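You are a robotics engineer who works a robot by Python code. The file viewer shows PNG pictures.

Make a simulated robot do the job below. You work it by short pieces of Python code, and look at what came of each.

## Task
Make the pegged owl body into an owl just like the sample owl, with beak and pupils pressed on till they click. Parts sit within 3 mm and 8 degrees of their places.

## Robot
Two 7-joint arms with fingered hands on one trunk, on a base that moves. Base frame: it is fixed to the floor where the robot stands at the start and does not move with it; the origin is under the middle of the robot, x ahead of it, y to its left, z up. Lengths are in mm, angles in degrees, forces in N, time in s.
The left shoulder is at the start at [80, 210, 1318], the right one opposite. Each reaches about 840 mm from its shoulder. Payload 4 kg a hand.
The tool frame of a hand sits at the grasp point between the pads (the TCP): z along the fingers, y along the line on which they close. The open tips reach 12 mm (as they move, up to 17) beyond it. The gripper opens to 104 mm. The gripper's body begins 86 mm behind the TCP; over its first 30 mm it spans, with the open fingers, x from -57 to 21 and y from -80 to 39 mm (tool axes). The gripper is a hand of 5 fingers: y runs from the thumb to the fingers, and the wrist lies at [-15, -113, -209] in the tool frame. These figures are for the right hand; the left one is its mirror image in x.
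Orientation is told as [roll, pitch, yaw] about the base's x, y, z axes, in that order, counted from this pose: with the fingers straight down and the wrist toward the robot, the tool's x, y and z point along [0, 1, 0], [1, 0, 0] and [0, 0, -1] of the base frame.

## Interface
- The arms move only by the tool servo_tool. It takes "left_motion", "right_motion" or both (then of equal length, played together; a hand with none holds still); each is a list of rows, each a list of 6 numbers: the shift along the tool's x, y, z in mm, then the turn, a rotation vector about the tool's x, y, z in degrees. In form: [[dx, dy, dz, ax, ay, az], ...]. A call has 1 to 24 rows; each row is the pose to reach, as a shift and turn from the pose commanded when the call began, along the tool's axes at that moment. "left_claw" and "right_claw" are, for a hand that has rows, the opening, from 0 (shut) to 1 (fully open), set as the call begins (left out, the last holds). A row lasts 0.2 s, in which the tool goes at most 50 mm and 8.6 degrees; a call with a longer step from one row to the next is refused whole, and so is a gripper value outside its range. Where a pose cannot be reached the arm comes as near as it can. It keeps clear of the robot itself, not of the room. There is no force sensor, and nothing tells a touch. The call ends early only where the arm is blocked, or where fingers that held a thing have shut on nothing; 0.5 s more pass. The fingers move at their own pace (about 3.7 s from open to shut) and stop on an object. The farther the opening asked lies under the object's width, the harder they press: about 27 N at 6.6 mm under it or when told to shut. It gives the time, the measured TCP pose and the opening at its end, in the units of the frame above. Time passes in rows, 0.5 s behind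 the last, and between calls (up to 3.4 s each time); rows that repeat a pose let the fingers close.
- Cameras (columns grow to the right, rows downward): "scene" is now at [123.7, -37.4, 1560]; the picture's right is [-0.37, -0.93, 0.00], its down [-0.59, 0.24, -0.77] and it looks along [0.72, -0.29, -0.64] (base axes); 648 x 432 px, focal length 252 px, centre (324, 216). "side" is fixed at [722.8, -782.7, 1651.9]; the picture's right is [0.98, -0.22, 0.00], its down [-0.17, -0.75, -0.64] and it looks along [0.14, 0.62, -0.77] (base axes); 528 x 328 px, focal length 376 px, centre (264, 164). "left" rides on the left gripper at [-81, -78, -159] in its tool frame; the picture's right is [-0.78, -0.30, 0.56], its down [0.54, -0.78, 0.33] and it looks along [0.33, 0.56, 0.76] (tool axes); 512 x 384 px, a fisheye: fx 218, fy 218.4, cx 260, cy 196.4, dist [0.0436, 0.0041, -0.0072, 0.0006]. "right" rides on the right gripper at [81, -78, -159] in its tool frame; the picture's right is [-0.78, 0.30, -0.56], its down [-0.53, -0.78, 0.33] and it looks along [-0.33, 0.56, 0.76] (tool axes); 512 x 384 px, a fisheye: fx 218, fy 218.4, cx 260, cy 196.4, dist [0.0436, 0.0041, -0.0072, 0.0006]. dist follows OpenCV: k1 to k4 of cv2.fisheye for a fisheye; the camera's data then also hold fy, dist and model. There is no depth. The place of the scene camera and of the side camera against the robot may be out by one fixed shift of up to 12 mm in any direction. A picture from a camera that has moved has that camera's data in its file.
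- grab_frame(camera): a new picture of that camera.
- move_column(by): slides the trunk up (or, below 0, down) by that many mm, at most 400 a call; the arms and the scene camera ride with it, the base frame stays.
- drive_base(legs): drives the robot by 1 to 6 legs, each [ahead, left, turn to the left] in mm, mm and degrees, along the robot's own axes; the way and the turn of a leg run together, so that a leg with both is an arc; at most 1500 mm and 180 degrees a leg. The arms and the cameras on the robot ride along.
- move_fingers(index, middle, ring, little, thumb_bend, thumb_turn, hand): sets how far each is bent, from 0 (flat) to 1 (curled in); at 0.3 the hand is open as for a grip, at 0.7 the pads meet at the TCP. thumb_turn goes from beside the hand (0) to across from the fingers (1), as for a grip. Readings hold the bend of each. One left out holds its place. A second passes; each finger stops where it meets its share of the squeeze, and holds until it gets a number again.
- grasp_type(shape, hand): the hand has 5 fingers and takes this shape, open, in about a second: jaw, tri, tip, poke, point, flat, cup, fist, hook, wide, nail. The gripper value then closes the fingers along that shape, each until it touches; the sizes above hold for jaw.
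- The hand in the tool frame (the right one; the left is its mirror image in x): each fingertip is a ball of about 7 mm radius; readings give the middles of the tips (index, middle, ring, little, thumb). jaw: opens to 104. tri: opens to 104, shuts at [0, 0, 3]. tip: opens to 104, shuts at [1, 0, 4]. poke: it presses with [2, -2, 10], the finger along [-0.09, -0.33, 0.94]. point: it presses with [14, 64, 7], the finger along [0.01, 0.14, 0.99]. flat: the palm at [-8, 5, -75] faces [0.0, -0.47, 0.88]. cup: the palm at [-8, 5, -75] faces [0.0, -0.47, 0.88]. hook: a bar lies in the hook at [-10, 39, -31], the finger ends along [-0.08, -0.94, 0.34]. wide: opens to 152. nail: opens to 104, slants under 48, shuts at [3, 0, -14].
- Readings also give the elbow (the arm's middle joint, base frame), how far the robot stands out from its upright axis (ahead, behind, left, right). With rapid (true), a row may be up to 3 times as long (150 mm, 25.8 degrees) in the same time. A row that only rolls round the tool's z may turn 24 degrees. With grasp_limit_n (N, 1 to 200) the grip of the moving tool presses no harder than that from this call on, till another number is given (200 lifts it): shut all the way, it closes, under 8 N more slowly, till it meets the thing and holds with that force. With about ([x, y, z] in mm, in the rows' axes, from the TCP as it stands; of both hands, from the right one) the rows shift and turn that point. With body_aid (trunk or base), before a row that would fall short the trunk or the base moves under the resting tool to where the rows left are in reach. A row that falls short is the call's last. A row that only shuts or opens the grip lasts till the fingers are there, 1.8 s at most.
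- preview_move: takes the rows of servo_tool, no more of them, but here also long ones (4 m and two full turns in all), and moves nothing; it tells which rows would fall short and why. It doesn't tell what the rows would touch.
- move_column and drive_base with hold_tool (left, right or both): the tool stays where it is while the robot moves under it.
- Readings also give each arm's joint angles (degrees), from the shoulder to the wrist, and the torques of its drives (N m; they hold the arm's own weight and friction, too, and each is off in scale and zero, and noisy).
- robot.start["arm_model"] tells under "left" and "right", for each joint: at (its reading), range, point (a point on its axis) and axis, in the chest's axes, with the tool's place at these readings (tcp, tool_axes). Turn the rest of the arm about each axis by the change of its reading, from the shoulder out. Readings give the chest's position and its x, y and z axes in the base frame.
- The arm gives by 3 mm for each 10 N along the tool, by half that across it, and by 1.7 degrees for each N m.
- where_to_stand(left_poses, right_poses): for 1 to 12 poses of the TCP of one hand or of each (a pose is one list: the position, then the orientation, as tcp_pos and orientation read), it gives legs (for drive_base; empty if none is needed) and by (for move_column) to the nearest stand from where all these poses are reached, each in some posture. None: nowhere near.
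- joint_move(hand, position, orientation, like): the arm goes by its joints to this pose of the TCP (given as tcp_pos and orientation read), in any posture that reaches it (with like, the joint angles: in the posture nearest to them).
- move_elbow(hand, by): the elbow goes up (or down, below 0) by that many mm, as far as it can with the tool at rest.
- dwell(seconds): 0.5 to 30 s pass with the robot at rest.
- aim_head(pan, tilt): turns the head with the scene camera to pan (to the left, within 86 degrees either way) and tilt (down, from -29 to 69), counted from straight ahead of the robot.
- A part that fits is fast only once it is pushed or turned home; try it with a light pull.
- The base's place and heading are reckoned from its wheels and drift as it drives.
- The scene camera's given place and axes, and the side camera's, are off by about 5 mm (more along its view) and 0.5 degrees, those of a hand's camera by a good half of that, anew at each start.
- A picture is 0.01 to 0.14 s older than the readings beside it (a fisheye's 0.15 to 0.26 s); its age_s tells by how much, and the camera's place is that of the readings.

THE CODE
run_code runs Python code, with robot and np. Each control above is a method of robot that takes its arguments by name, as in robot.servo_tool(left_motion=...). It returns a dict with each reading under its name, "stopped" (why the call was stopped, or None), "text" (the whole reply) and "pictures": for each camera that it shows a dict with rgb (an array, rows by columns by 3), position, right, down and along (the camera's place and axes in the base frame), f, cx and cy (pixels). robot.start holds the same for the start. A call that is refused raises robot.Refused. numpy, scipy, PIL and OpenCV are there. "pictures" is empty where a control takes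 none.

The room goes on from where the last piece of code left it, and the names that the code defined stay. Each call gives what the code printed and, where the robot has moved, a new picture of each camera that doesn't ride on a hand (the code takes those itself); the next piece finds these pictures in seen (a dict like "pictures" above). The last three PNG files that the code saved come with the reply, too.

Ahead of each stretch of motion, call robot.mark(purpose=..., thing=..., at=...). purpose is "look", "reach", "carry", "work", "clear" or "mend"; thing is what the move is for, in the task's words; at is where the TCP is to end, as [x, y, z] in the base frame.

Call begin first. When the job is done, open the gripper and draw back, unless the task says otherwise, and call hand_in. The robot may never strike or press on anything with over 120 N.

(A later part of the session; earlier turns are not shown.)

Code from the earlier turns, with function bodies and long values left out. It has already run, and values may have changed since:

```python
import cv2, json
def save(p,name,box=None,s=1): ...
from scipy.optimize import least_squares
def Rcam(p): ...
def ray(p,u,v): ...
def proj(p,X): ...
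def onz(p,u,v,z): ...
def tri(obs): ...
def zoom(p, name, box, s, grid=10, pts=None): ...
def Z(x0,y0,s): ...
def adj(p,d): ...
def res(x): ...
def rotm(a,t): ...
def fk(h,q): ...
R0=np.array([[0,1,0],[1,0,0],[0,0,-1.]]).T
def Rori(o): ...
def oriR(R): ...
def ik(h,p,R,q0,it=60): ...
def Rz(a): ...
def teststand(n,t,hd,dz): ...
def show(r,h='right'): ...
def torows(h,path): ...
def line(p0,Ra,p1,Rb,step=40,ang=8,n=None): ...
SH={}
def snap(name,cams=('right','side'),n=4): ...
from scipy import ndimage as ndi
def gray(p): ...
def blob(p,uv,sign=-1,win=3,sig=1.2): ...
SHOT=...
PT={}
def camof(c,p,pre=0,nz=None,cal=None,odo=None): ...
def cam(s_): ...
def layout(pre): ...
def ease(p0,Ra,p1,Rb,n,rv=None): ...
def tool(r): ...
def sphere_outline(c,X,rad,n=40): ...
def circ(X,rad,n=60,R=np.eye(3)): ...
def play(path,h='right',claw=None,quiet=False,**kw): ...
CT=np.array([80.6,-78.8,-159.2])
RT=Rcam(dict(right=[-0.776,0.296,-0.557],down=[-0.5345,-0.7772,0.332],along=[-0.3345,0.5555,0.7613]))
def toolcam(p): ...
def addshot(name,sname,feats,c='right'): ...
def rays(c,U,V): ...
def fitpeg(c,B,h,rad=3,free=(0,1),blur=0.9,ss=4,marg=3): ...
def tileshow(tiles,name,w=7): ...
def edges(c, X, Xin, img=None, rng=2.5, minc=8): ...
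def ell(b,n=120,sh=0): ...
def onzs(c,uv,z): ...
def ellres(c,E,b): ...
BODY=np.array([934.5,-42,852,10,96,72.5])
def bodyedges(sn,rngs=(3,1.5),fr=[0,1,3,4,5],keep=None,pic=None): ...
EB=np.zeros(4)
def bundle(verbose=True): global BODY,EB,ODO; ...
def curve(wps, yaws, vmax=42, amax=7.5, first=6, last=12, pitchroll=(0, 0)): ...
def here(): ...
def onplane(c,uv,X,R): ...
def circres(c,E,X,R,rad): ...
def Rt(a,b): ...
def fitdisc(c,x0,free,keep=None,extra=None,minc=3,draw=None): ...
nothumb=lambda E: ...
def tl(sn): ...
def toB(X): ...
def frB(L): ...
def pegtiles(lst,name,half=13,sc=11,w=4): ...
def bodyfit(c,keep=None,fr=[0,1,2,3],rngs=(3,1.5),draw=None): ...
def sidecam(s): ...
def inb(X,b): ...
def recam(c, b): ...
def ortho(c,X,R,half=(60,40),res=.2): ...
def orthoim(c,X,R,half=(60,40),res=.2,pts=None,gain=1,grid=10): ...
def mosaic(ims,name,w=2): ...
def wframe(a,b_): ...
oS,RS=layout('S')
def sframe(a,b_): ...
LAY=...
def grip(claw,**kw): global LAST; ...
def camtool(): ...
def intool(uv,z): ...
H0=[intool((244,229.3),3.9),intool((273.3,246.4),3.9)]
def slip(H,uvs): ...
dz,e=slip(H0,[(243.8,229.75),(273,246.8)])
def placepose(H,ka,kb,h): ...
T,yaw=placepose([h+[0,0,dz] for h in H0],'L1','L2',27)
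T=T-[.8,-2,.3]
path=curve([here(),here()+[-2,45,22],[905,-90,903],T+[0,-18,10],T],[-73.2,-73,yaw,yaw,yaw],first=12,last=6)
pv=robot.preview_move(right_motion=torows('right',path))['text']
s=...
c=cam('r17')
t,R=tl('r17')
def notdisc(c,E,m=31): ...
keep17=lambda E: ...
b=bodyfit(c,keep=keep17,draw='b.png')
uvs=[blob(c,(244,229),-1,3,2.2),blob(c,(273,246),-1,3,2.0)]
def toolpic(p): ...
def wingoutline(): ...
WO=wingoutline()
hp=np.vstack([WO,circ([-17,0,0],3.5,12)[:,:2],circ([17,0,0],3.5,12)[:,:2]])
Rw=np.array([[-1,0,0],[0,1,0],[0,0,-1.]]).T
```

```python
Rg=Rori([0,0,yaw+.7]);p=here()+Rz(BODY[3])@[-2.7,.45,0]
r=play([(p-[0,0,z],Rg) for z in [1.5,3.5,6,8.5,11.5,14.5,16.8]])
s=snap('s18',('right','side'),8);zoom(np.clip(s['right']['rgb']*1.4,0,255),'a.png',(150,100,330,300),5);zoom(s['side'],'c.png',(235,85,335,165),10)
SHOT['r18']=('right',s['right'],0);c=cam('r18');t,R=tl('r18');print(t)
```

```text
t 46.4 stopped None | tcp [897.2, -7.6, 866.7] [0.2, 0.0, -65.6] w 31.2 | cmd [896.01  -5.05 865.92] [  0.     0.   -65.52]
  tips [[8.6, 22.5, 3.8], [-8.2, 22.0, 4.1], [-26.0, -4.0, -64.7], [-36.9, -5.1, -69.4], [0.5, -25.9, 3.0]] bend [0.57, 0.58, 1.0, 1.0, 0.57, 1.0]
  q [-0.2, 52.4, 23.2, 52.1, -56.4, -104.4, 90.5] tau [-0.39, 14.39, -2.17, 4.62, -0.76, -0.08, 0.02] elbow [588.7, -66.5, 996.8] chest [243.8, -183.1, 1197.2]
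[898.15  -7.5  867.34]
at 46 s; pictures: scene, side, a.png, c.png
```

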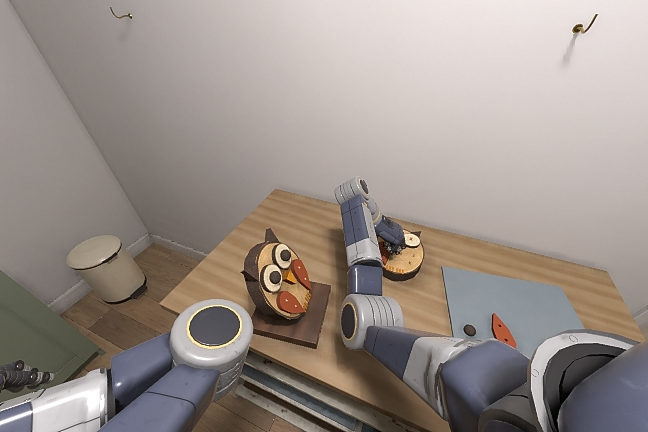

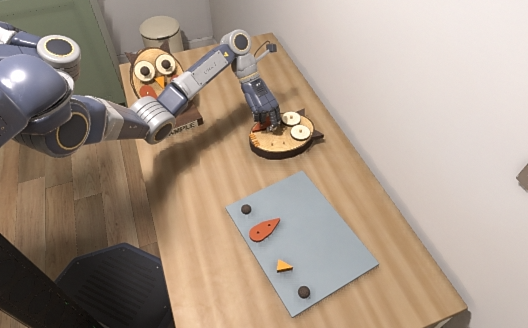

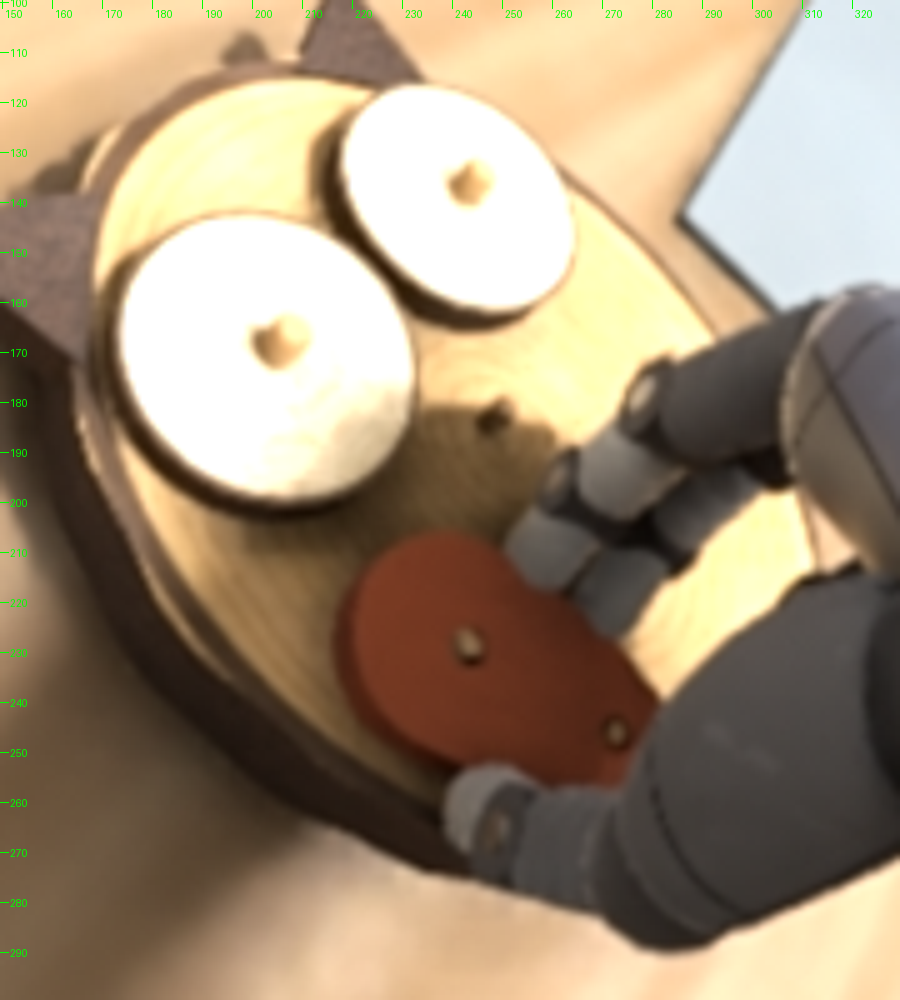

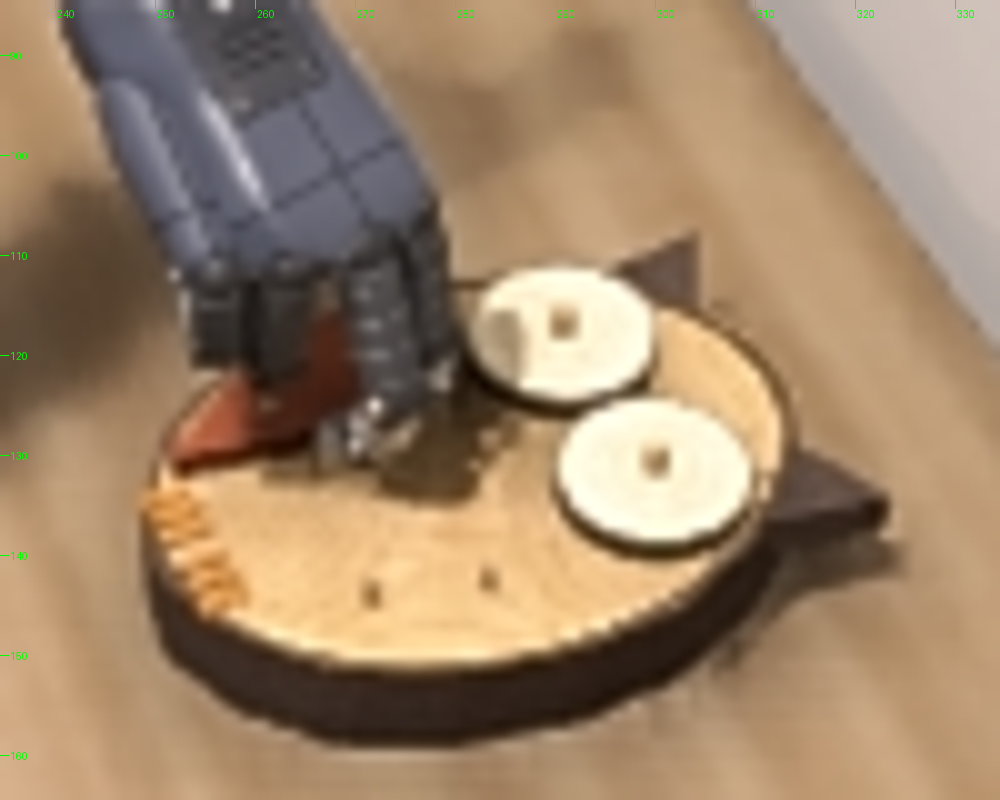

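```python
G=np.array([807.4,-335.6,839.8]);y0=yaw+.7
path=curve([here(),here()+[0,0,28],[888,-60,905],[815,-295,890],G+[0,0,25],G],[y0,y0,y0,-66.9,-66.9,-66.9],first=8,last=5)
pv=robot.preview_move(right_motion=torows('right',path))['text'];print(len(path),pv)
if 'every row' in pv:
    robot.mark(purpose='clear',thing='first wing',at=[896,-5,895])
    grip(0.5)
    robot.mark(purpose='reach',thing='second wing',at=[808,-337,840])
    r=play(path)
    s=snap('s19',('right','side'),8);save(s['right'],'a.png',None,2);zoom(s['side'],'c.png',(235,95,335,165),10)
    addshot('r19','s19',['wA1','wA2']);print(tl('r19')[0])
```

```text
14 every row is in reach
right fingertips at the last pose, as now bent (base frame): [[825.0, -354.0, 836.0], [808.0, -360.0, 836.0], [783.0, -343.0, 905.0], [771.0, -346.0, 910.0], [799.0, -313.0, 837.0]]
t 47.9 stopped None | tcp [897.1, -7.5, 866.6] [0.1, 0.0, -65.6] w 51.0 | cmd [896.01  -5.05 865.92] [  0.     0.   -65.52]
  tips [[8.2, 33.1, 4.0], [-8.2, 33.2, 4.0], [-25.0, -6.2, -57.6], [-36.7, -8.3, -63.2], [-0.7, -35.3, 3.2]] bend [0.5, 0.5, 0.96, 0.97, 0.5, 1.0]
  q [-0.2, 52.4, 23.2, 52.1, -56.4, -104.4, 90.5] tau [-0.32, 14.67, -2.39, 4.84, -0.95, 0.05, 0.08] elbow [588.7, -66.5, 996.8] chest [243.9, -183.0, 1197.2]
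t 51.1 stopped None | tcp [807.8, -337.2, 840.2] [-0.1, -0.2, -67.0] w 51.0 | cmd [ 807.4 -335.6  839.8] [  0.    0.  -66.9]
  tips [[8.2, 33.1, 4.0], [-8.2, 33.2, 4.0], [-25.1, -6.9, -56.2], [-37.3, -7.9, -62.2], [-0.7, -35.3, 3.2]] bend [0.5, 0.5, 0.95, 0.96, 0.5, 1.0]
  q [12.0, 13.0, 42.8, 106.5, -41.6, -94.6, 51.9] tau [-0.32, 5.01, -1.23, 4.72, -0.66, 0.54, 0.1] elbow [487.7, -205.4, 904.3] chest [243.1, -184.9, 1197.3]
wA1 [268.  243.5] pred [268.44 244.01]
wA2 [238.   225.75] pred [238.33 226.33]
[ 807.53 -338.67  840.35]
at 51 s; pictures: scene, side, a.png, c.png
```

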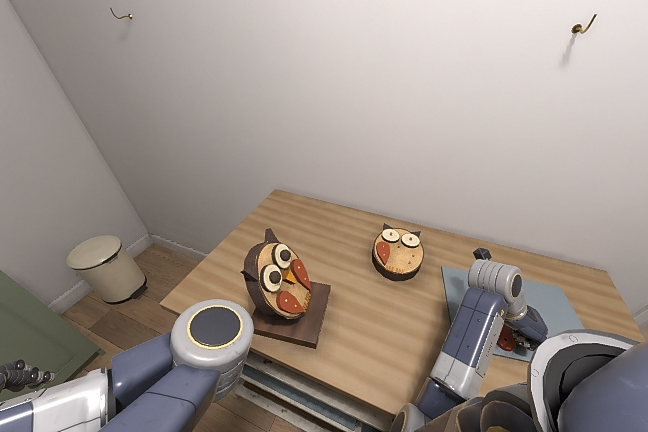

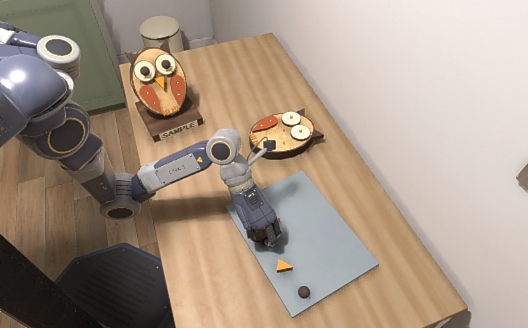

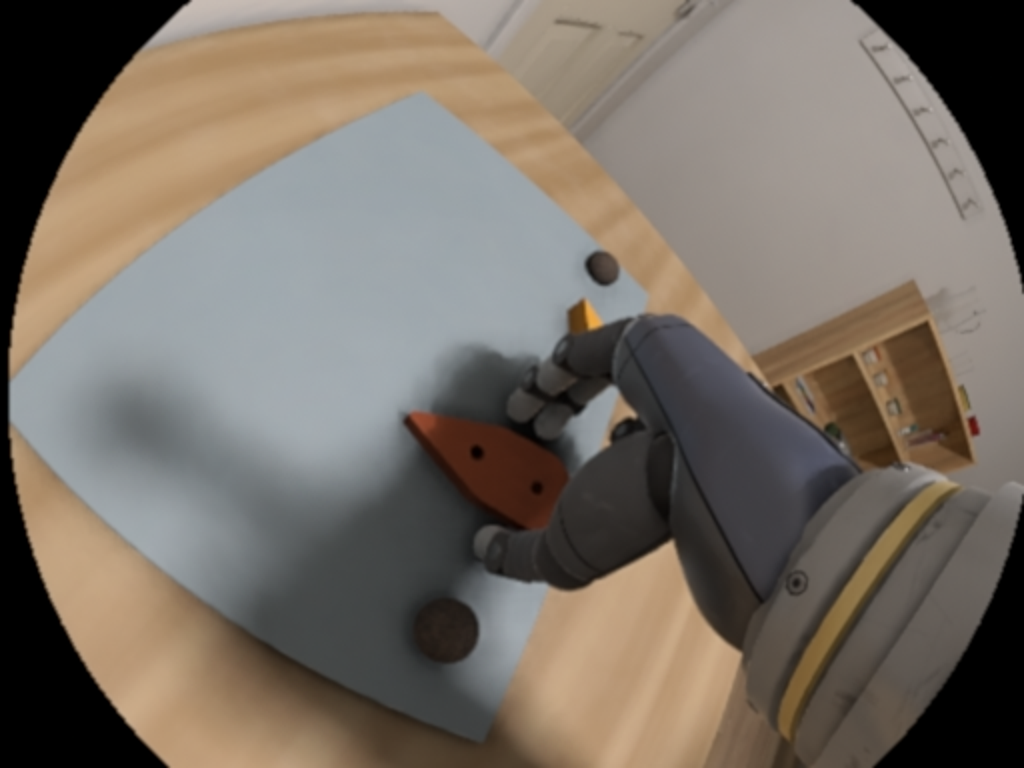

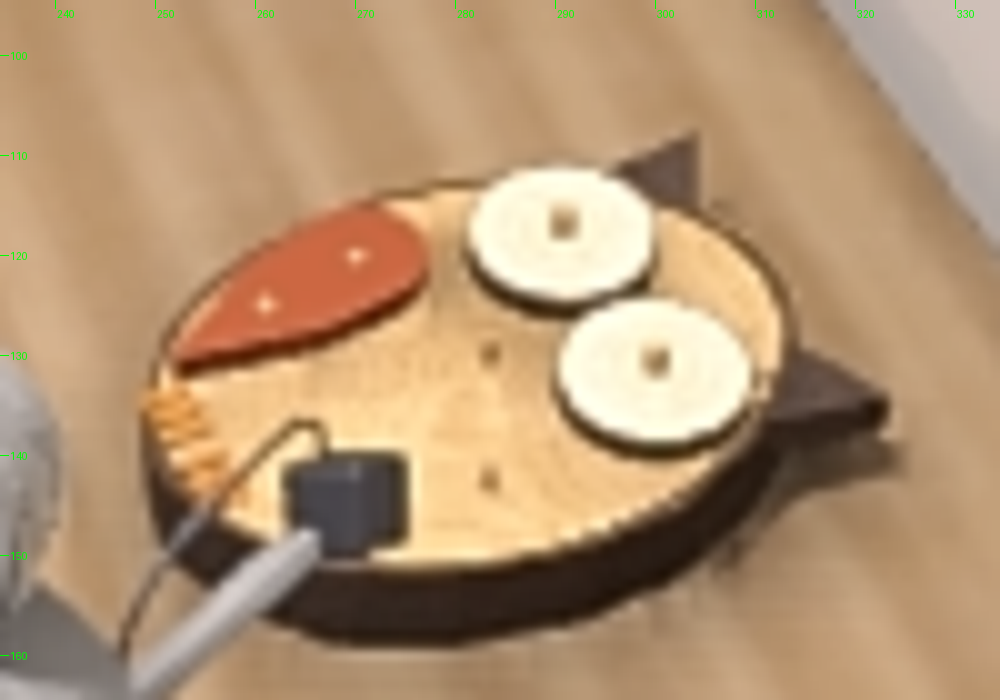

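```python
grip(0,grasp_limit_n=10)
s=snap('s20',('right',),8);SHOT['r20']=('right',s['right'],0);c=cam('r20')
uvs=[blob(c,(268,243.5),-1,4,2.0),blob(c,(238,226),-1,4,2.2)];print(np.array(uvs),tl('r20')[0])
H0=[intool(uv,3.4) for uv in uvs];print(H0,np.linalg.norm(H0[0]-H0[1]))
T,yaw=placepose([h+[0,0,.6] for h in H0],'R1','R2',28);print(T,yaw)
T=T-[0,-1.5,.8]
path=curve([here(),here()+[0,0,30],[835,-275,897],[895,-135,897],T],[-66.9,-66.9,-25,62,yaw],first=6,last=14,amax=8.3)
print(len(path),robot.preview_move(right_motion=torows('right',path[-24:]))['text'])
zoom(np.clip(s['right']['rgb']*1.4,0,255),'a.png',(190,170,330,340),5)
```

```text
t 52.6 stopped None | tcp [807.8, -337.0, 840.2] [0.0, -0.2, -67.0] w 31.5 | cmd [ 807.4 -335.6  839.8] [  0.    0.  -66.9]
  tips [[8.7, 22.2, 4.1], [-8.3, 22.9, 4.0], [-25.2, -7.6, -60.5], [-36.4, -9.0, -65.8], [0.8, -26.4, 3.3]] bend [0.59, 0.58, 0.98, 1.0, 0.56, 1.0]
  q [12.1, 13.0, 42.8, 106.5, -41.5, -94.6, 51.9] tau [-0.24, 4.91, -1.29, 5.17, -0.78, 0.58, 0.07] elbow [487.7, -205.4, 904.3] chest [243.1, -184.8, 1197.3]
[[268.85 244.  ]
 [238.7  226.15]] [ 807.5  -338.47  840.29]
[array([-13.57,  -1.13,   3.4 ]), array([20.49, -1.07,  3.4 ])] 34.065170237075776
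[915.25 -89.05 883.53] 86.10026312772379
23 every row is in reach
right fingertips at the last pose, as now bent (base frame): [[908.0, -66.0, 879.0], [926.0, -66.0, 879.0], [940.0, -97.0, 943.0], [951.0, -99.0, 949.0], [914.0, -115.0, 880.0]]
at 53 s; pictures: scene, side, a.png
```

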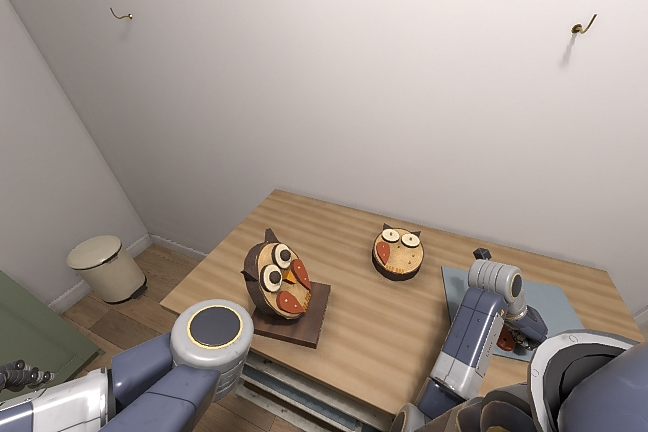

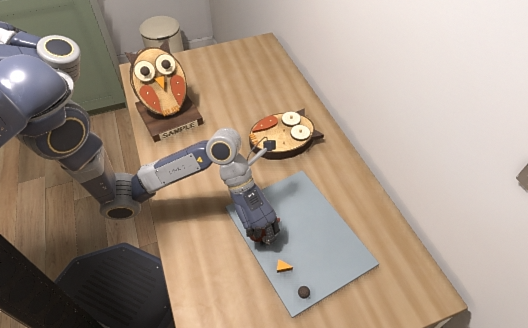

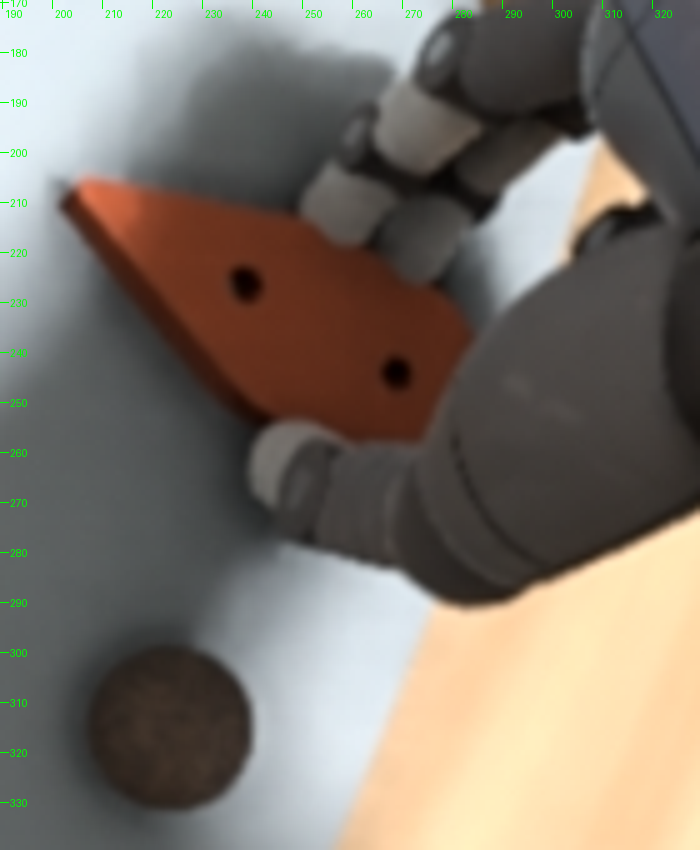

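```python
robot.mark(purpose='carry',thing='second wing',at=[915,-89,866])
r=play(path)
s=snap('s21',('right','side'),12);save(s['right'],'a.png',None,2)
SHOT['r21']=('right',s['right'],0);c=cam('r21');t,R=tl('r21');print(t,oriR(R))
uvs=[blob(c,(268,243.5),-1,4,2.0),blob(c,(238,226),-1,4,2.2)];print(np.array(uvs),slip(H0,uvs))
```

```text
t 57.8 stopped None | tcp [915.4, -89.8, 883.3] [0.0, 0.2, 86.0] w 31.6 | cmd [915.25 -87.55 882.73] [ 0.   0.  86.1]
  tips [[9.6, 21.7, 3.6], [-8.3, 22.9, 4.0], [-25.2, -4.7, -66.1], [-37.4, -4.7, -70.2], [-1.7, -26.1, 3.0]] bend [0.59, 0.58, 1.0, 1.0, 0.58, 1.0]
  q [32.9, 46.1, 24.0, 67.1, 20.6, -105.7, -78.3] tau [0.21, 14.36, -1.46, 4.69, 0.66, 0.23, 0.04] elbow [646.0, -178.8, 972.9] chest [243.8, -183.4, 1196.9]
[914.63 -89.   883.24] [-0.06  0.11 86.02]
[[269.1  244.95]
 [238.7  226.6 ]] (np.float64(0.15761113134595578), array([-0.35, -0.92, -0.09, -0.41]))
at 58 s; pictures: scene, side, a.png
```

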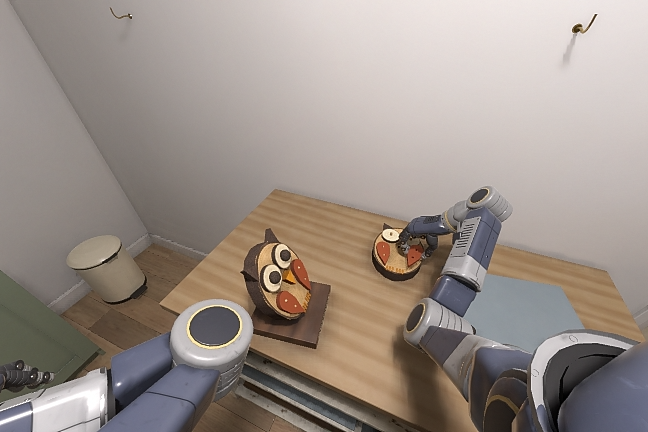

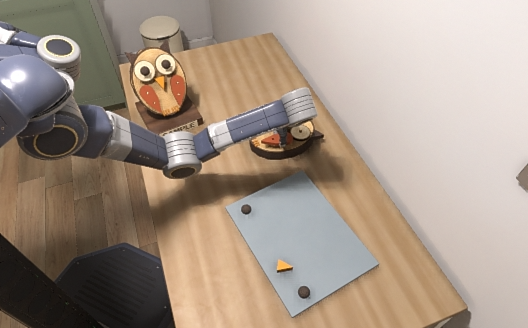

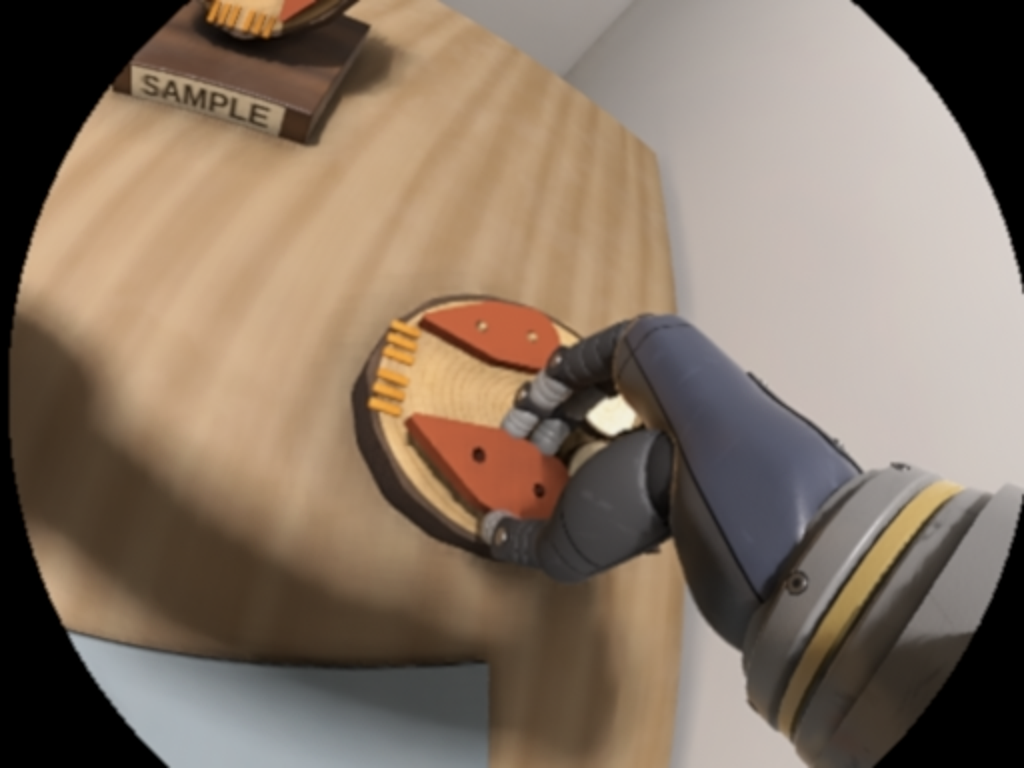

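```python
def bodyfit(c,keep=None,fr=[0,1,2,3],rngs=(3,1.5),draw=None,pts=(),discs=(),wz=.5,wa=1.):
    b=BODY.copy();fb=lambda L,bb:Rz(bb[3])@np.array(L,float)+bb[:3]
    for rng in rngs:
        E,ix=edges(c,ell(b),ell(b,sh=1),rng=rng,minc=8);m=np.abs(ix-60)>9
        if keep is not None: m&=keep(E)
        E=E[m];DE=[]
        for L,kp in discs:
            X=fb(L,b);e,_=edges(c,circ(X,27.4,48),circ(X,26.4,48),rng=rng,minc=8);DE.append((L,e if kp is None else e[kp(e)]))
        def f(x):
            bb=b.copy();bb[fr]=x
            return np.concatenate([ellres(c,E,bb)-EB[3 if c.get('model') else 1]]+[circres(c,e,fb(L,bb),np.eye(3),27.42) for L,e in DE]+[[(bb[2]-BODY[2])*wz,(bb[3]-BODY[3])*wa]]+[(proj(c,fb(L,bb))-uv)*.6 for L,uv in pts for _ in range(3)])
        s=least_squares(f,b[fr],loss='cauchy' if rng==rngs[-1] else 'soft_l1',f_scale=.25);b[fr]=s.x
    A=np.vstack([E]+[e for L,e in DE])
    if draw: zoom(c,draw,(100,100,400,384),3,pts=A[np.abs(s.fun[:len(A)])<.4,:2])
    print('body',b,len(A),np.median(np.abs(s.fun)).round(3),[proj(c,fb(L,b))-uv for L,uv in pts]);return b
keep21=lambda E:((E[:,0]<238)&(E[:,1]>210))|((E[:,1]<160)&(E[:,0]<232))|((E[:,0]>279)&(E[:,1]<170))
pp=[([*LAY[k][:2],11],blob(c,proj(c,frB([*LAY[k][:2],11])),1,3,1.5)) for k in ['L1','L2']]
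b1=bodyfit(c,keep21);b=bodyfit(c,keep21,pts=pp,draw='b.png')
for bb in [b1,b]:
  for zt in [3.4,4]:
    H=[intool(uv,zt) for uv in uvs];print(zt,[inb(t+R@h,bb) for h in H])
ims=[];ref=None
for cc in [cam('r11'),cam('r12'),cam('r6'),cam('r3'),recam(c,b)]:
    a=ortho(cc,frB([-91,0,3]),Rz(BODY[3]),(14,30),.2);g=(a[...,0]-a[...,2]).astype(np.float32)/ (a.sum(-1)+1).astype(np.float32)
    if ref is None: ref=g[10:-10,10:-10]
    m=cv2.matchTemplate(g,ref,cv2.TM_CCOEFF_NORMED);j,i=np.unravel_index(m.argmax(),m.shape);print('feet shift',(i-10)*.2,-(j-10)*.2,m.max())
    ims.append(orthoim(cc,frB([-91,0,3]),Rz(BODY[3]),(18,34),.15))
mosaic(ims,'a.png',5)
Rw=np.array([[1,0,0],[0,-1,0],[0,0,-1.]]).T
mosaic([orthoim(toolpic(SH[k]['right']),(H0[0]+H0[1])/2+[0,0,dz_],Rw,(55,30),.18,hp,g,0) for k,dz_,g in [('s20',0,2),('s21',.4,1.5)]],'c.png')
```

```text
body [935.48 -41.62 851.55   9.9   94.83  72.65] 26 0.052 []
body [935.4  -41.44 851.29  10.03  94.83  72.65] 26 0.049 [array([ 0.27, -0.03]), array([0.03, 0.01])]
3.4 [array([-15.42, -48.28,  28.31]), array([-48.78, -39.61,  28.27])]
4 [array([-15.  , -48.09,  27.71]), array([-48.49, -39.39,  27.67])]
3.4 [array([-15.47, -48.44,  28.57]), array([-48.82, -39.7 ,  28.53])]
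4 [array([-15.05, -48.25,  27.97]), array([-48.52, -39.48,  27.93])]
feet shift 0.0 0.0 1.0
feet shift 0.0 0.0 0.875737
feet shift -0.4 -0.2 0.96488863
feet shift -1.2000000000000002 -1.4000000000000001 0.82883996
feet shift -0.8 -1.0 0.85455084
at 58 s; pictures: b.png, a.png, c.png
```

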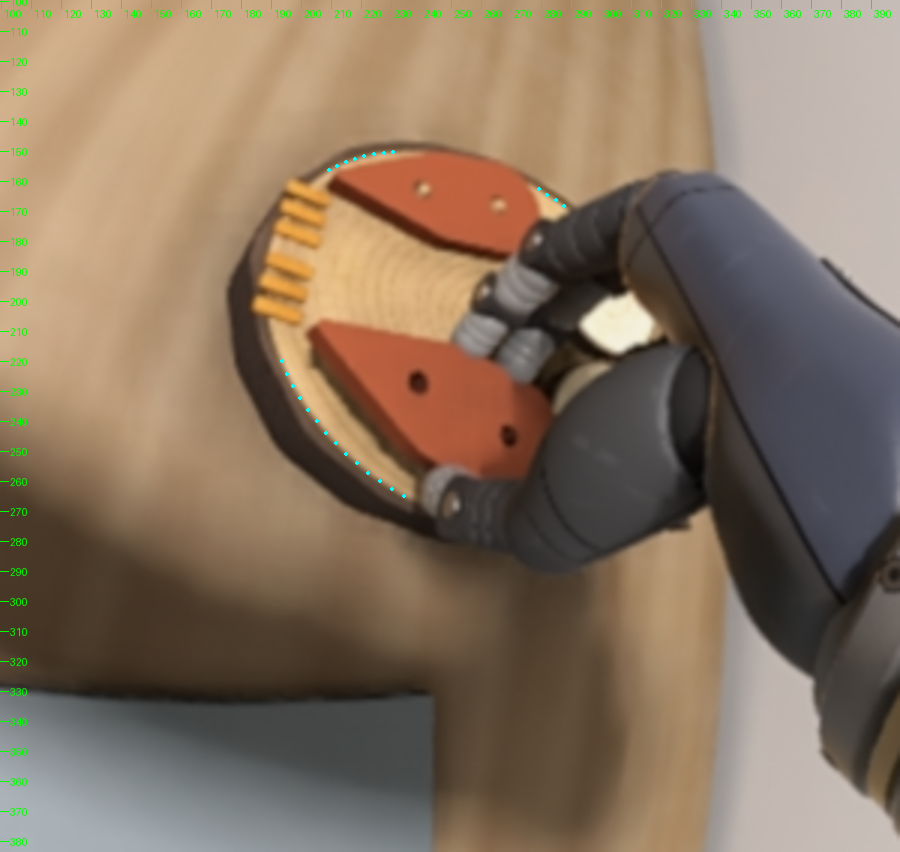

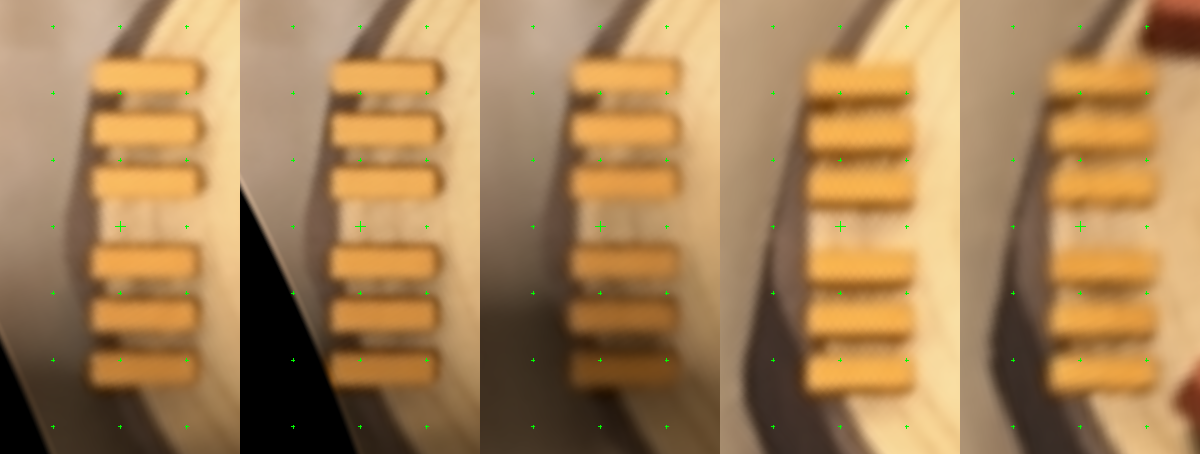

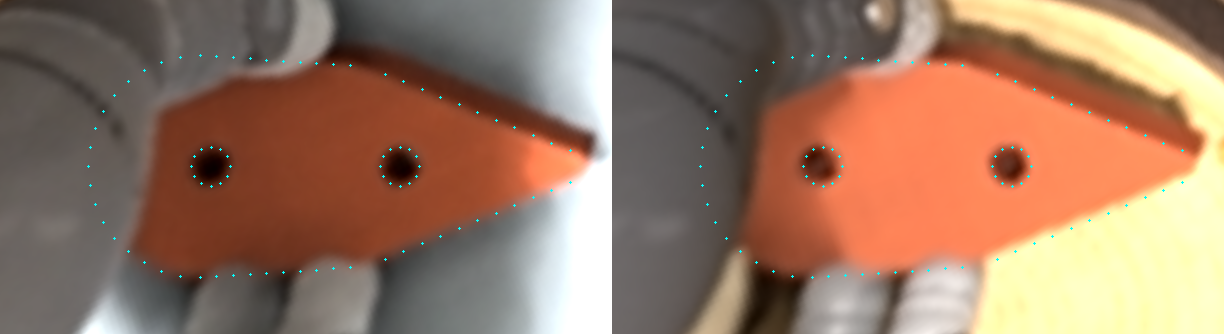

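```python
y0=yaw+.3;Rg=Rori([0,0,y0]);p=here()+Rz(BODY[3])@[-.45,2.0,0]
r=play([(p-[0,0,z],Rg) for z in [2,4.5,7,9.5,12.5,15.5,17.8]])
s=snap('s22',('right','side'),8);zoom(s['right'],'a.png',(160,120,330,300),5)
SHOT['r22']=('right',s['right'],0);c=cam('r22');t,R=tl('r22');print(t)
```

```text
t 59.3 stopped None | tcp [914.7, -87.0, 866.6] [-0.1, -0.1, 86.5] w 31.7 | cmd [914.45 -85.66 864.93] [ 0.   0.  86.4]
  tips [[9.6, 21.7, 3.6], [-8.9, 22.0, 3.8], [-25.2, -4.7, -66.1], [-37.4, -4.7, -70.2], [0.1, -25.7, 2.9]] bend [0.59, 0.58, 1.0, 1.0, 0.56, 1.0]
  q [32.8, 44.6, 23.9, 65.7, 20.9, -103.4, -79.8] tau [0.54, 11.79, -0.87, 4.19, 0.27, 0.32, -0.05] elbow [639.3, -178.5, 975.0] chest [243.8, -183.3, 1196.9]
[913.34 -87.45 865.75]
at 59 s; pictures: scene, side, a.png
```

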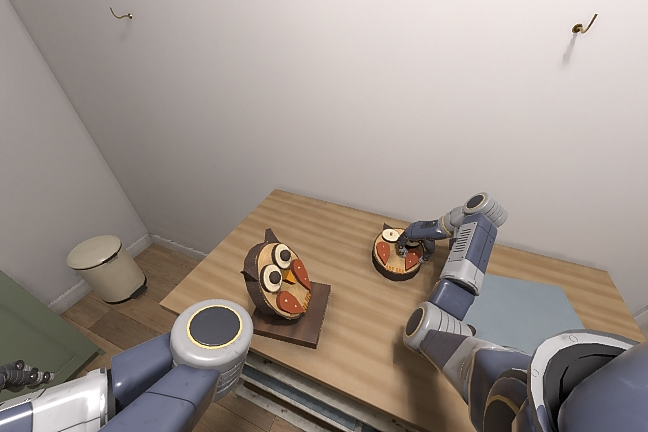

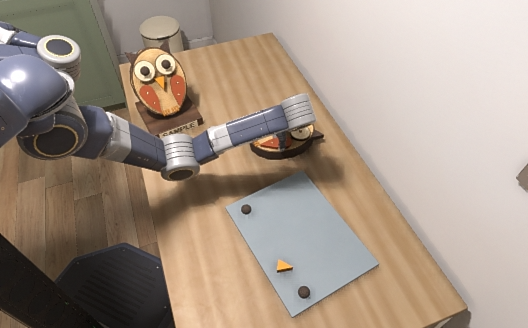

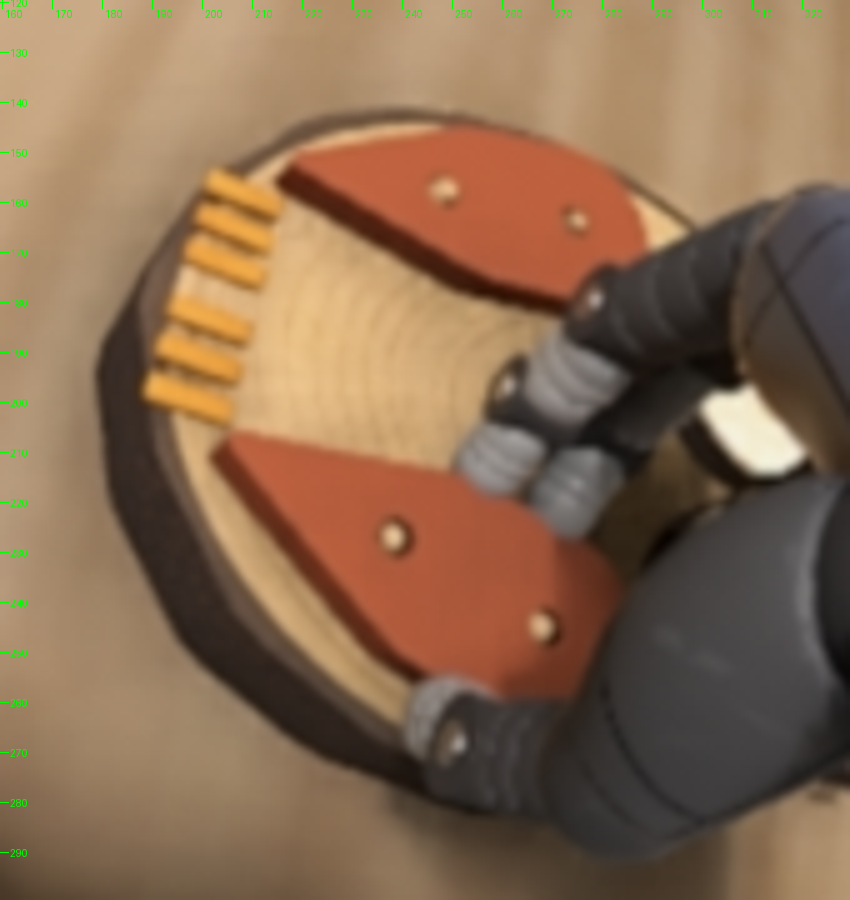

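```python
def crop(c,X,half,size=400,pts=None,gain=1):
    q=proj(c,X).round().astype(int);return zoom(np.clip(np.asarray(c['rgb'],float)*gain,0,255),'/tmp/t.jpg',(q[0]-half,q[1]-half,q[0]+half,q[1]+half),size/2/half,grid=10,pts=None if pts is None else proj(c,pts))
BK=np.array([830,-440,836.]);cs=sidecam(SH['s12b'])
SB=oS+RS@[35,0,2]
mosaic([crop(cam('r13'),BK,20),crop(cam('r14'),BK,25),crop(cam('r19'),BK,20),crop(cs,BK,12),crop(cam('r17'),BK,12),crop(cam('sc0'),BK,10),crop(cam('r1'),SB,20),crop(cam('r2'),SB,25),crop(cam('sc2'),SB,12)],'a.png',3)
PA,PB=PT['pupA'],PT['pupB'];print(PA,PB)
mosaic([crop(cam('r19'),PB,14,gain=1.5),crop(cam('r17'),PB,8,gain=1.5),crop(cam('r20'),PA,22,gain=2),crop(cam('r9'),PA,25,gain=1.5),crop(cs,PB,10,gain=1.4),crop(cam('r2'),PA,12,gain=1.5),crop(cam('r0'),PT['SpupL'],14,gain=2),crop(cam('l0'),PT['SpupR'],12,gain=1.5),crop(camof('left',SH['s2']['left']),PT['SpupL'],25,gain=1.5)],'b.png',3)
```

```text
[ 781.21 -267.85  832.08] [ 860.59 -506.    831.61]
at 59 s; pictures: a.png, b.png
```

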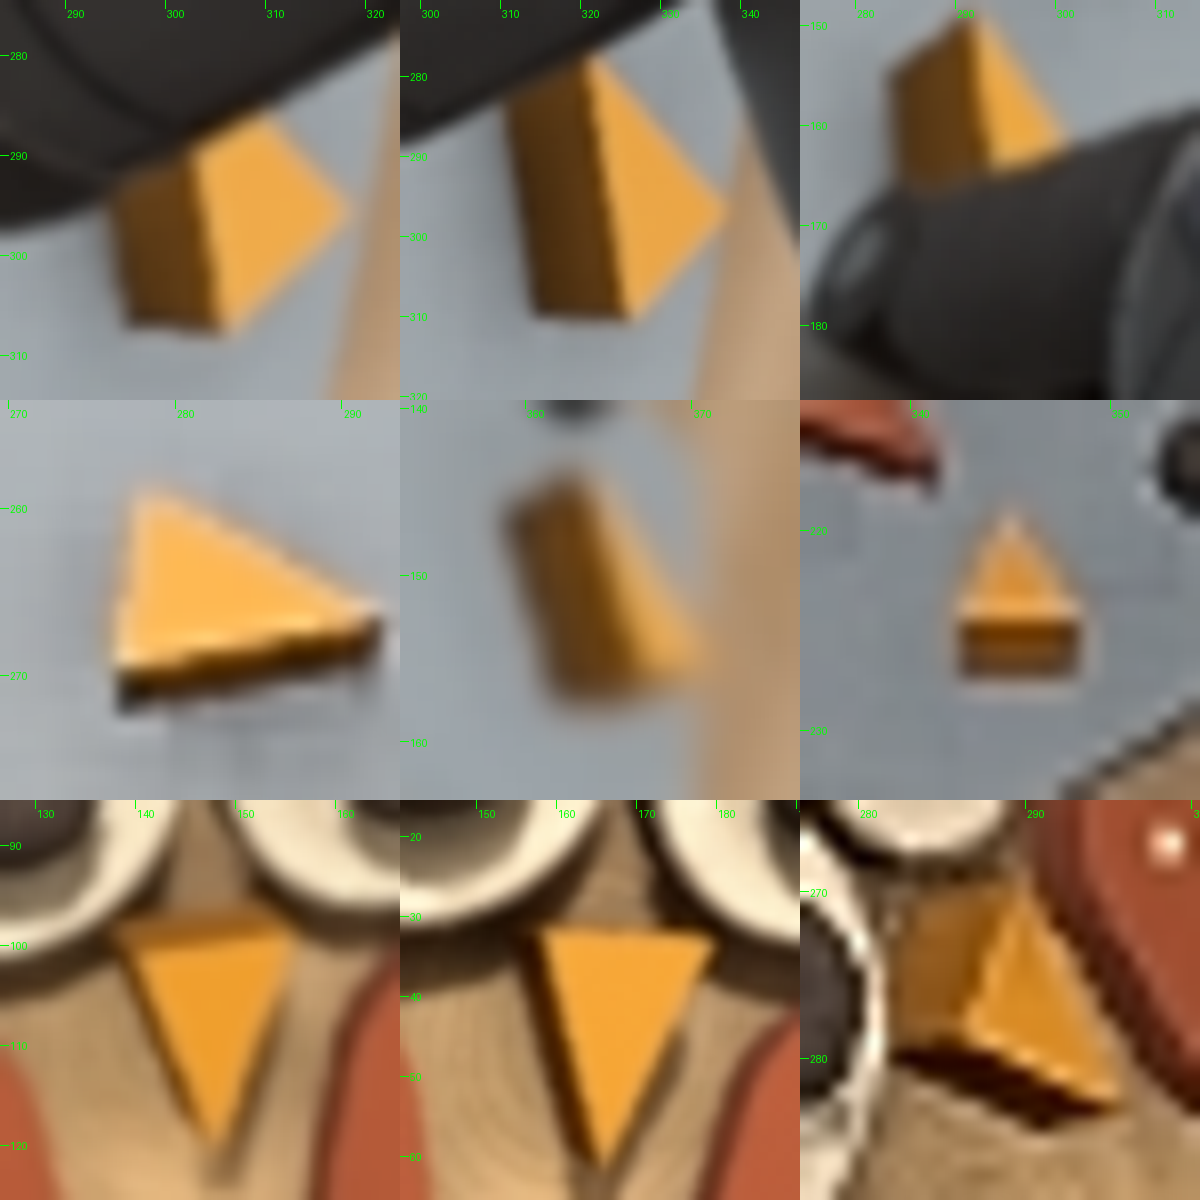

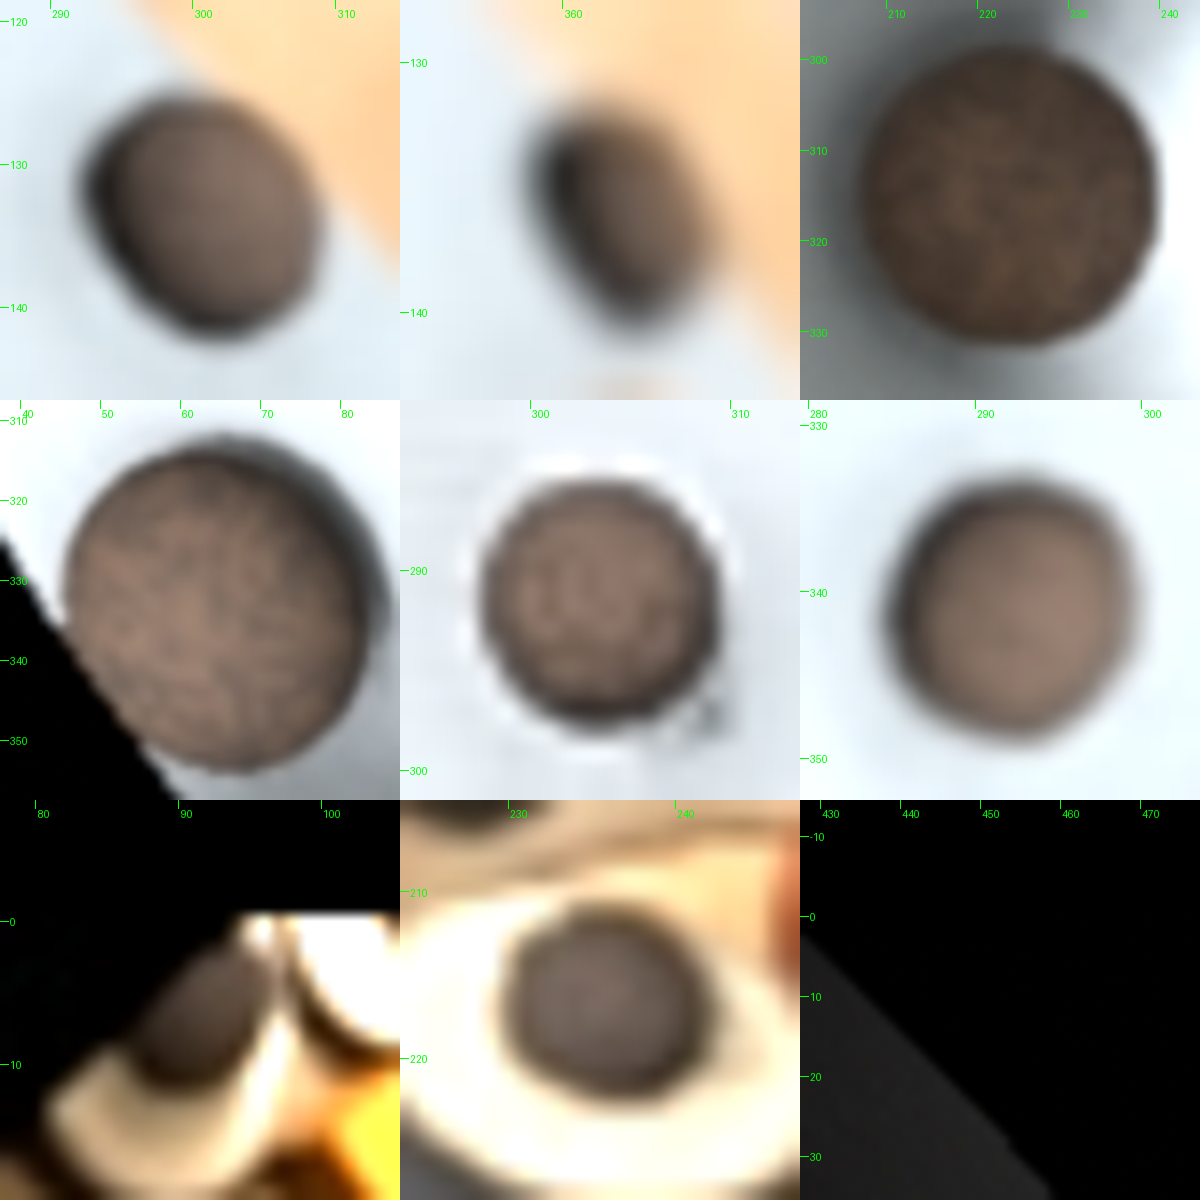

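```python
def lin(c): return (np.asarray(c['rgb'],float)/255)**2.2
def segedge(c,A,B,inside,rng=2,trim=(.15,.85),nseg=3,L=None,keep=None):
    # edge points along 3D segment A-B, max linear-light gradient, averaged along the segment
    L=lin(c) if L is None else L;out=[];ts=np.arange(-rng,rng+.01,.05);g=L@[.3,.55,.15]
    for k in range(nseg):
        f=trim[0]+(trim[1]-trim[0])*(k+np.linspace(0,1,9))/nseg;q=proj(c,A+np.outer(f,B-A));tg=q[-1]-q[0];n=np.array([tg[1],-tg[0]])/np.linalg.norm(tg)
        if (q[4]-proj(c,inside))@n<0:n=-n
        if keep is not None and not keep(q).all(): continue
        pp=q[:,None]+ts[None,:,None]*n;u0,v0=np.maximum(pp.min((0,1)).astype(int)-6,0);u1,v1=pp.max((0,1)).astype(int)+7
        val=np.stack([ndi.map_coordinates(L[v0:v1,u0:u1,ch],[pp[...,1]-v0,pp[...,0]-u0],order=3).mean(0) for ch in range(3)],1)
        dv=np.linalg.norm(ndi.gaussian_filter1d(np.gradient(val,.05,axis=0),5,axis=0,mode='nearest'),axis=1);j=dv.argmax()
        if 2<j<len(ts)-3: out.append(np.r_[q[4]+ts[j]*n,n,dv[j]])
    return np.array(out).reshape(-1,5)
def lineres(c,E,A,B):
    n=np.cross(A-c['position'],B-c['position']);n/=np.linalg.norm(n)
    a=rays(c,E[:,0],E[:,1])@n;b_=rays(c,E[:,0]+E[:,2]*.5,E[:,1]+E[:,3]*.5)@n;return a/(b_-a)*.5
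def beakV(x):
    # x: base-centre x,y, top z, heading, length, half width
    return np.array([[x[4],0,0],[0,x[5],0],[0,-x[5],0]])@Rz(x[3]).T+x[:3]
def fitbeak(cl,x0,free,keeps=None,rngs=(2,1.3),extra=None):
    x=np.array(x0,float);Ls=[lin(c) for c in cl]
    for rng in rngs:
        V=beakV(x);D=[(c,i,segedge(c,V[i],V[(i+1)%3],V.mean(0),rng,L=L,keep=None if keeps is None else keeps[j])) for j,(c,L) in enumerate(zip(cl,Ls)) for i in range(3)]
        def f(y):
            z=x.copy();z[free]=y;V=beakV(z);return np.concatenate([lineres(c,E,V[i],V[(i+1)%3]) for c,i,E in D]+([extra(z)] if extra else []))
        s=least_squares(f,x[free],loss='soft_l1',f_scale=.15);x[free]=s.x
    print('beak',x,'res',s.fun.round(1));return x
def samplecam(c):
    R=Rz(BODY[3])@RS.T;q=dict(c);q['position']=R@(c['position']-oS)+frB([-32.4,0,11])
    for k in ['right','down','along']: q[k]=R@c[k]
    return q
SC={}
for sn,c in [('r1',cam('r1')),('r2',cam('r2')),('sc2',cam('sc2')),('side',sidecam(SH['s21'])),('sc',camof('scene',snap('s22c',('scene',),8)['scene']))]:
    q=samplecam(c);sg=1.5 if sn[0]=='r' else 1
    pp=[([*LAY[k][:2],11],blob(q,proj(q,frB([*LAY[k][:2],11])),1,1,sg)) for k in ['L1','L2','R1','R2']]
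    bb=bodyfit(q,keep=lambda E:np.zeros(len(E),bool),rngs=(2,1.2),pts=pp,discs=[([44.1,31.1,10.1],None),([44.1,-31.1,10.1],None)],wz=.05,wa=.05);SC[sn]=recam(q,bb)
x0=[*frB([15,0,17]),BODY[3]+180,36,14]
x=fitbeak(list(SC.values()),x0,[0,1,2,3,4,5]);print(toB(x[:3]));XS=x
for sn in SC:
    y=fitbeak([SC[sn]],x,[0,1,3,4,5]);print(sn,toB(y[:3]),'centroid',toB(beakV(y).mean(0)))
mosaic([orthoim(SC[k],frB([5.4,0,x[2]-BODY[2]]),Rz(BODY[3]),(35,25),.12,toB(np.vstack([np.linspace(beakV(x)[i],beakV(x)[(i+1)%3],12) for i in range(3)]))-[5.4,0,0]) for k in ['r1','r2','sc2','side']],'a.png')
```

```text
body [934.77 -43.37 852.86   9.77  94.83  72.65] 96 0.176 [array([0.04, 1.23]), array([-0.01,  1.32]), array([-0.12,  0.76]), array([0.34, 0.98])]
body [934.09 -44.39 850.56   9.92  94.83  72.65] 56 0.125 [array([0.05, 1.23]), array([-0.21,  0.95]), array([0.34, 1.37]), array([0.15, 1.05])]
body [934.38 -44.12 851.     9.94  94.83  72.65] 91 0.134 [array([0.36, 0.39]), array([0.32, 0.2 ]), array([0.48, 0.15]), array([0.15, 0.07])]
body [934.44 -44.27 848.9    9.79  94.83  72.65] 95 0.127 [array([0.1 , 0.29]), array([-0.02,  0.21]), array([0.11, 0.49]), array([0.34, 0.2 ])]
body [934.1  -43.41 851.37   9.9   94.83  72.65] 92 0.11 [array([0.51, 0.25]), array([0.21, 0.16]), array([0.45, 0.13]), array([0.04, 0.08])]
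beak [952.04 -39.71 870.03 190.21  35.18  13.22] res [-0.  -0.2 -0.1  0.   0.   0.  -0.4 -0.4 -0.3 -0.1 -0.1 -0.1  0.1 -0.1 -0.1  0.   0.   0.1  0.7  0.4  0.   0.  -0.1  0.1  0.2  0.1  0.3  0.3  0.2  0.1  0.4
  0.3 -0.2 -0.3 -0.3  0.7  0.2 -0.1 -0.1 -0.   0.2  0.3  0.1]
[16.05  0.52 18.5 ]
beak [952.12 -39.97 870.03 190.15  34.16  12.87] res [ 0.  -0.1  0.  -0.  -0.   0.  -0.   0.  -0. ]
r1 [16.08  0.25 18.5 ] centroid [ 4.7   0.22 18.5 ]
beak [951.97 -39.64 870.03 190.13  35.23  13.07] res [-0.  -0.   0.   0.1 -0.  -0.1 -0.   0.   0. ]
r2 [16.   0.6 18.5] centroid [ 4.25  0.58 18.5 ]
beak [951.93 -39.28 870.03 196.41  45.44  13.05] res [ 0.1 -0.1  0.  -0.2  0.   0.1 -0.   0.2 -0.1]
sc2 [16.02  0.96 18.5 ] centroid [ 0.97 -0.73 18.5 ]
beak [952.96 -40.25 870.03 190.54  34.92  13.77] res [ 0.   0.  -0.  -0.2  0.1  0.   0.  -0.  -0. ]
side [16.86 -0.18 18.5 ] centroid [ 5.22 -0.28 18.5 ]
beak [951.71 -39.05 870.03 196.68  46.23  13.05] res [ 0.   0.  -0.1 -0.2 -0.   0.2  0.   0.  -0. ]
sc [15.84  1.23 18.5 ] centroid [ 0.53 -0.56 18.5 ]
at 59 s; pictures: a.png
```

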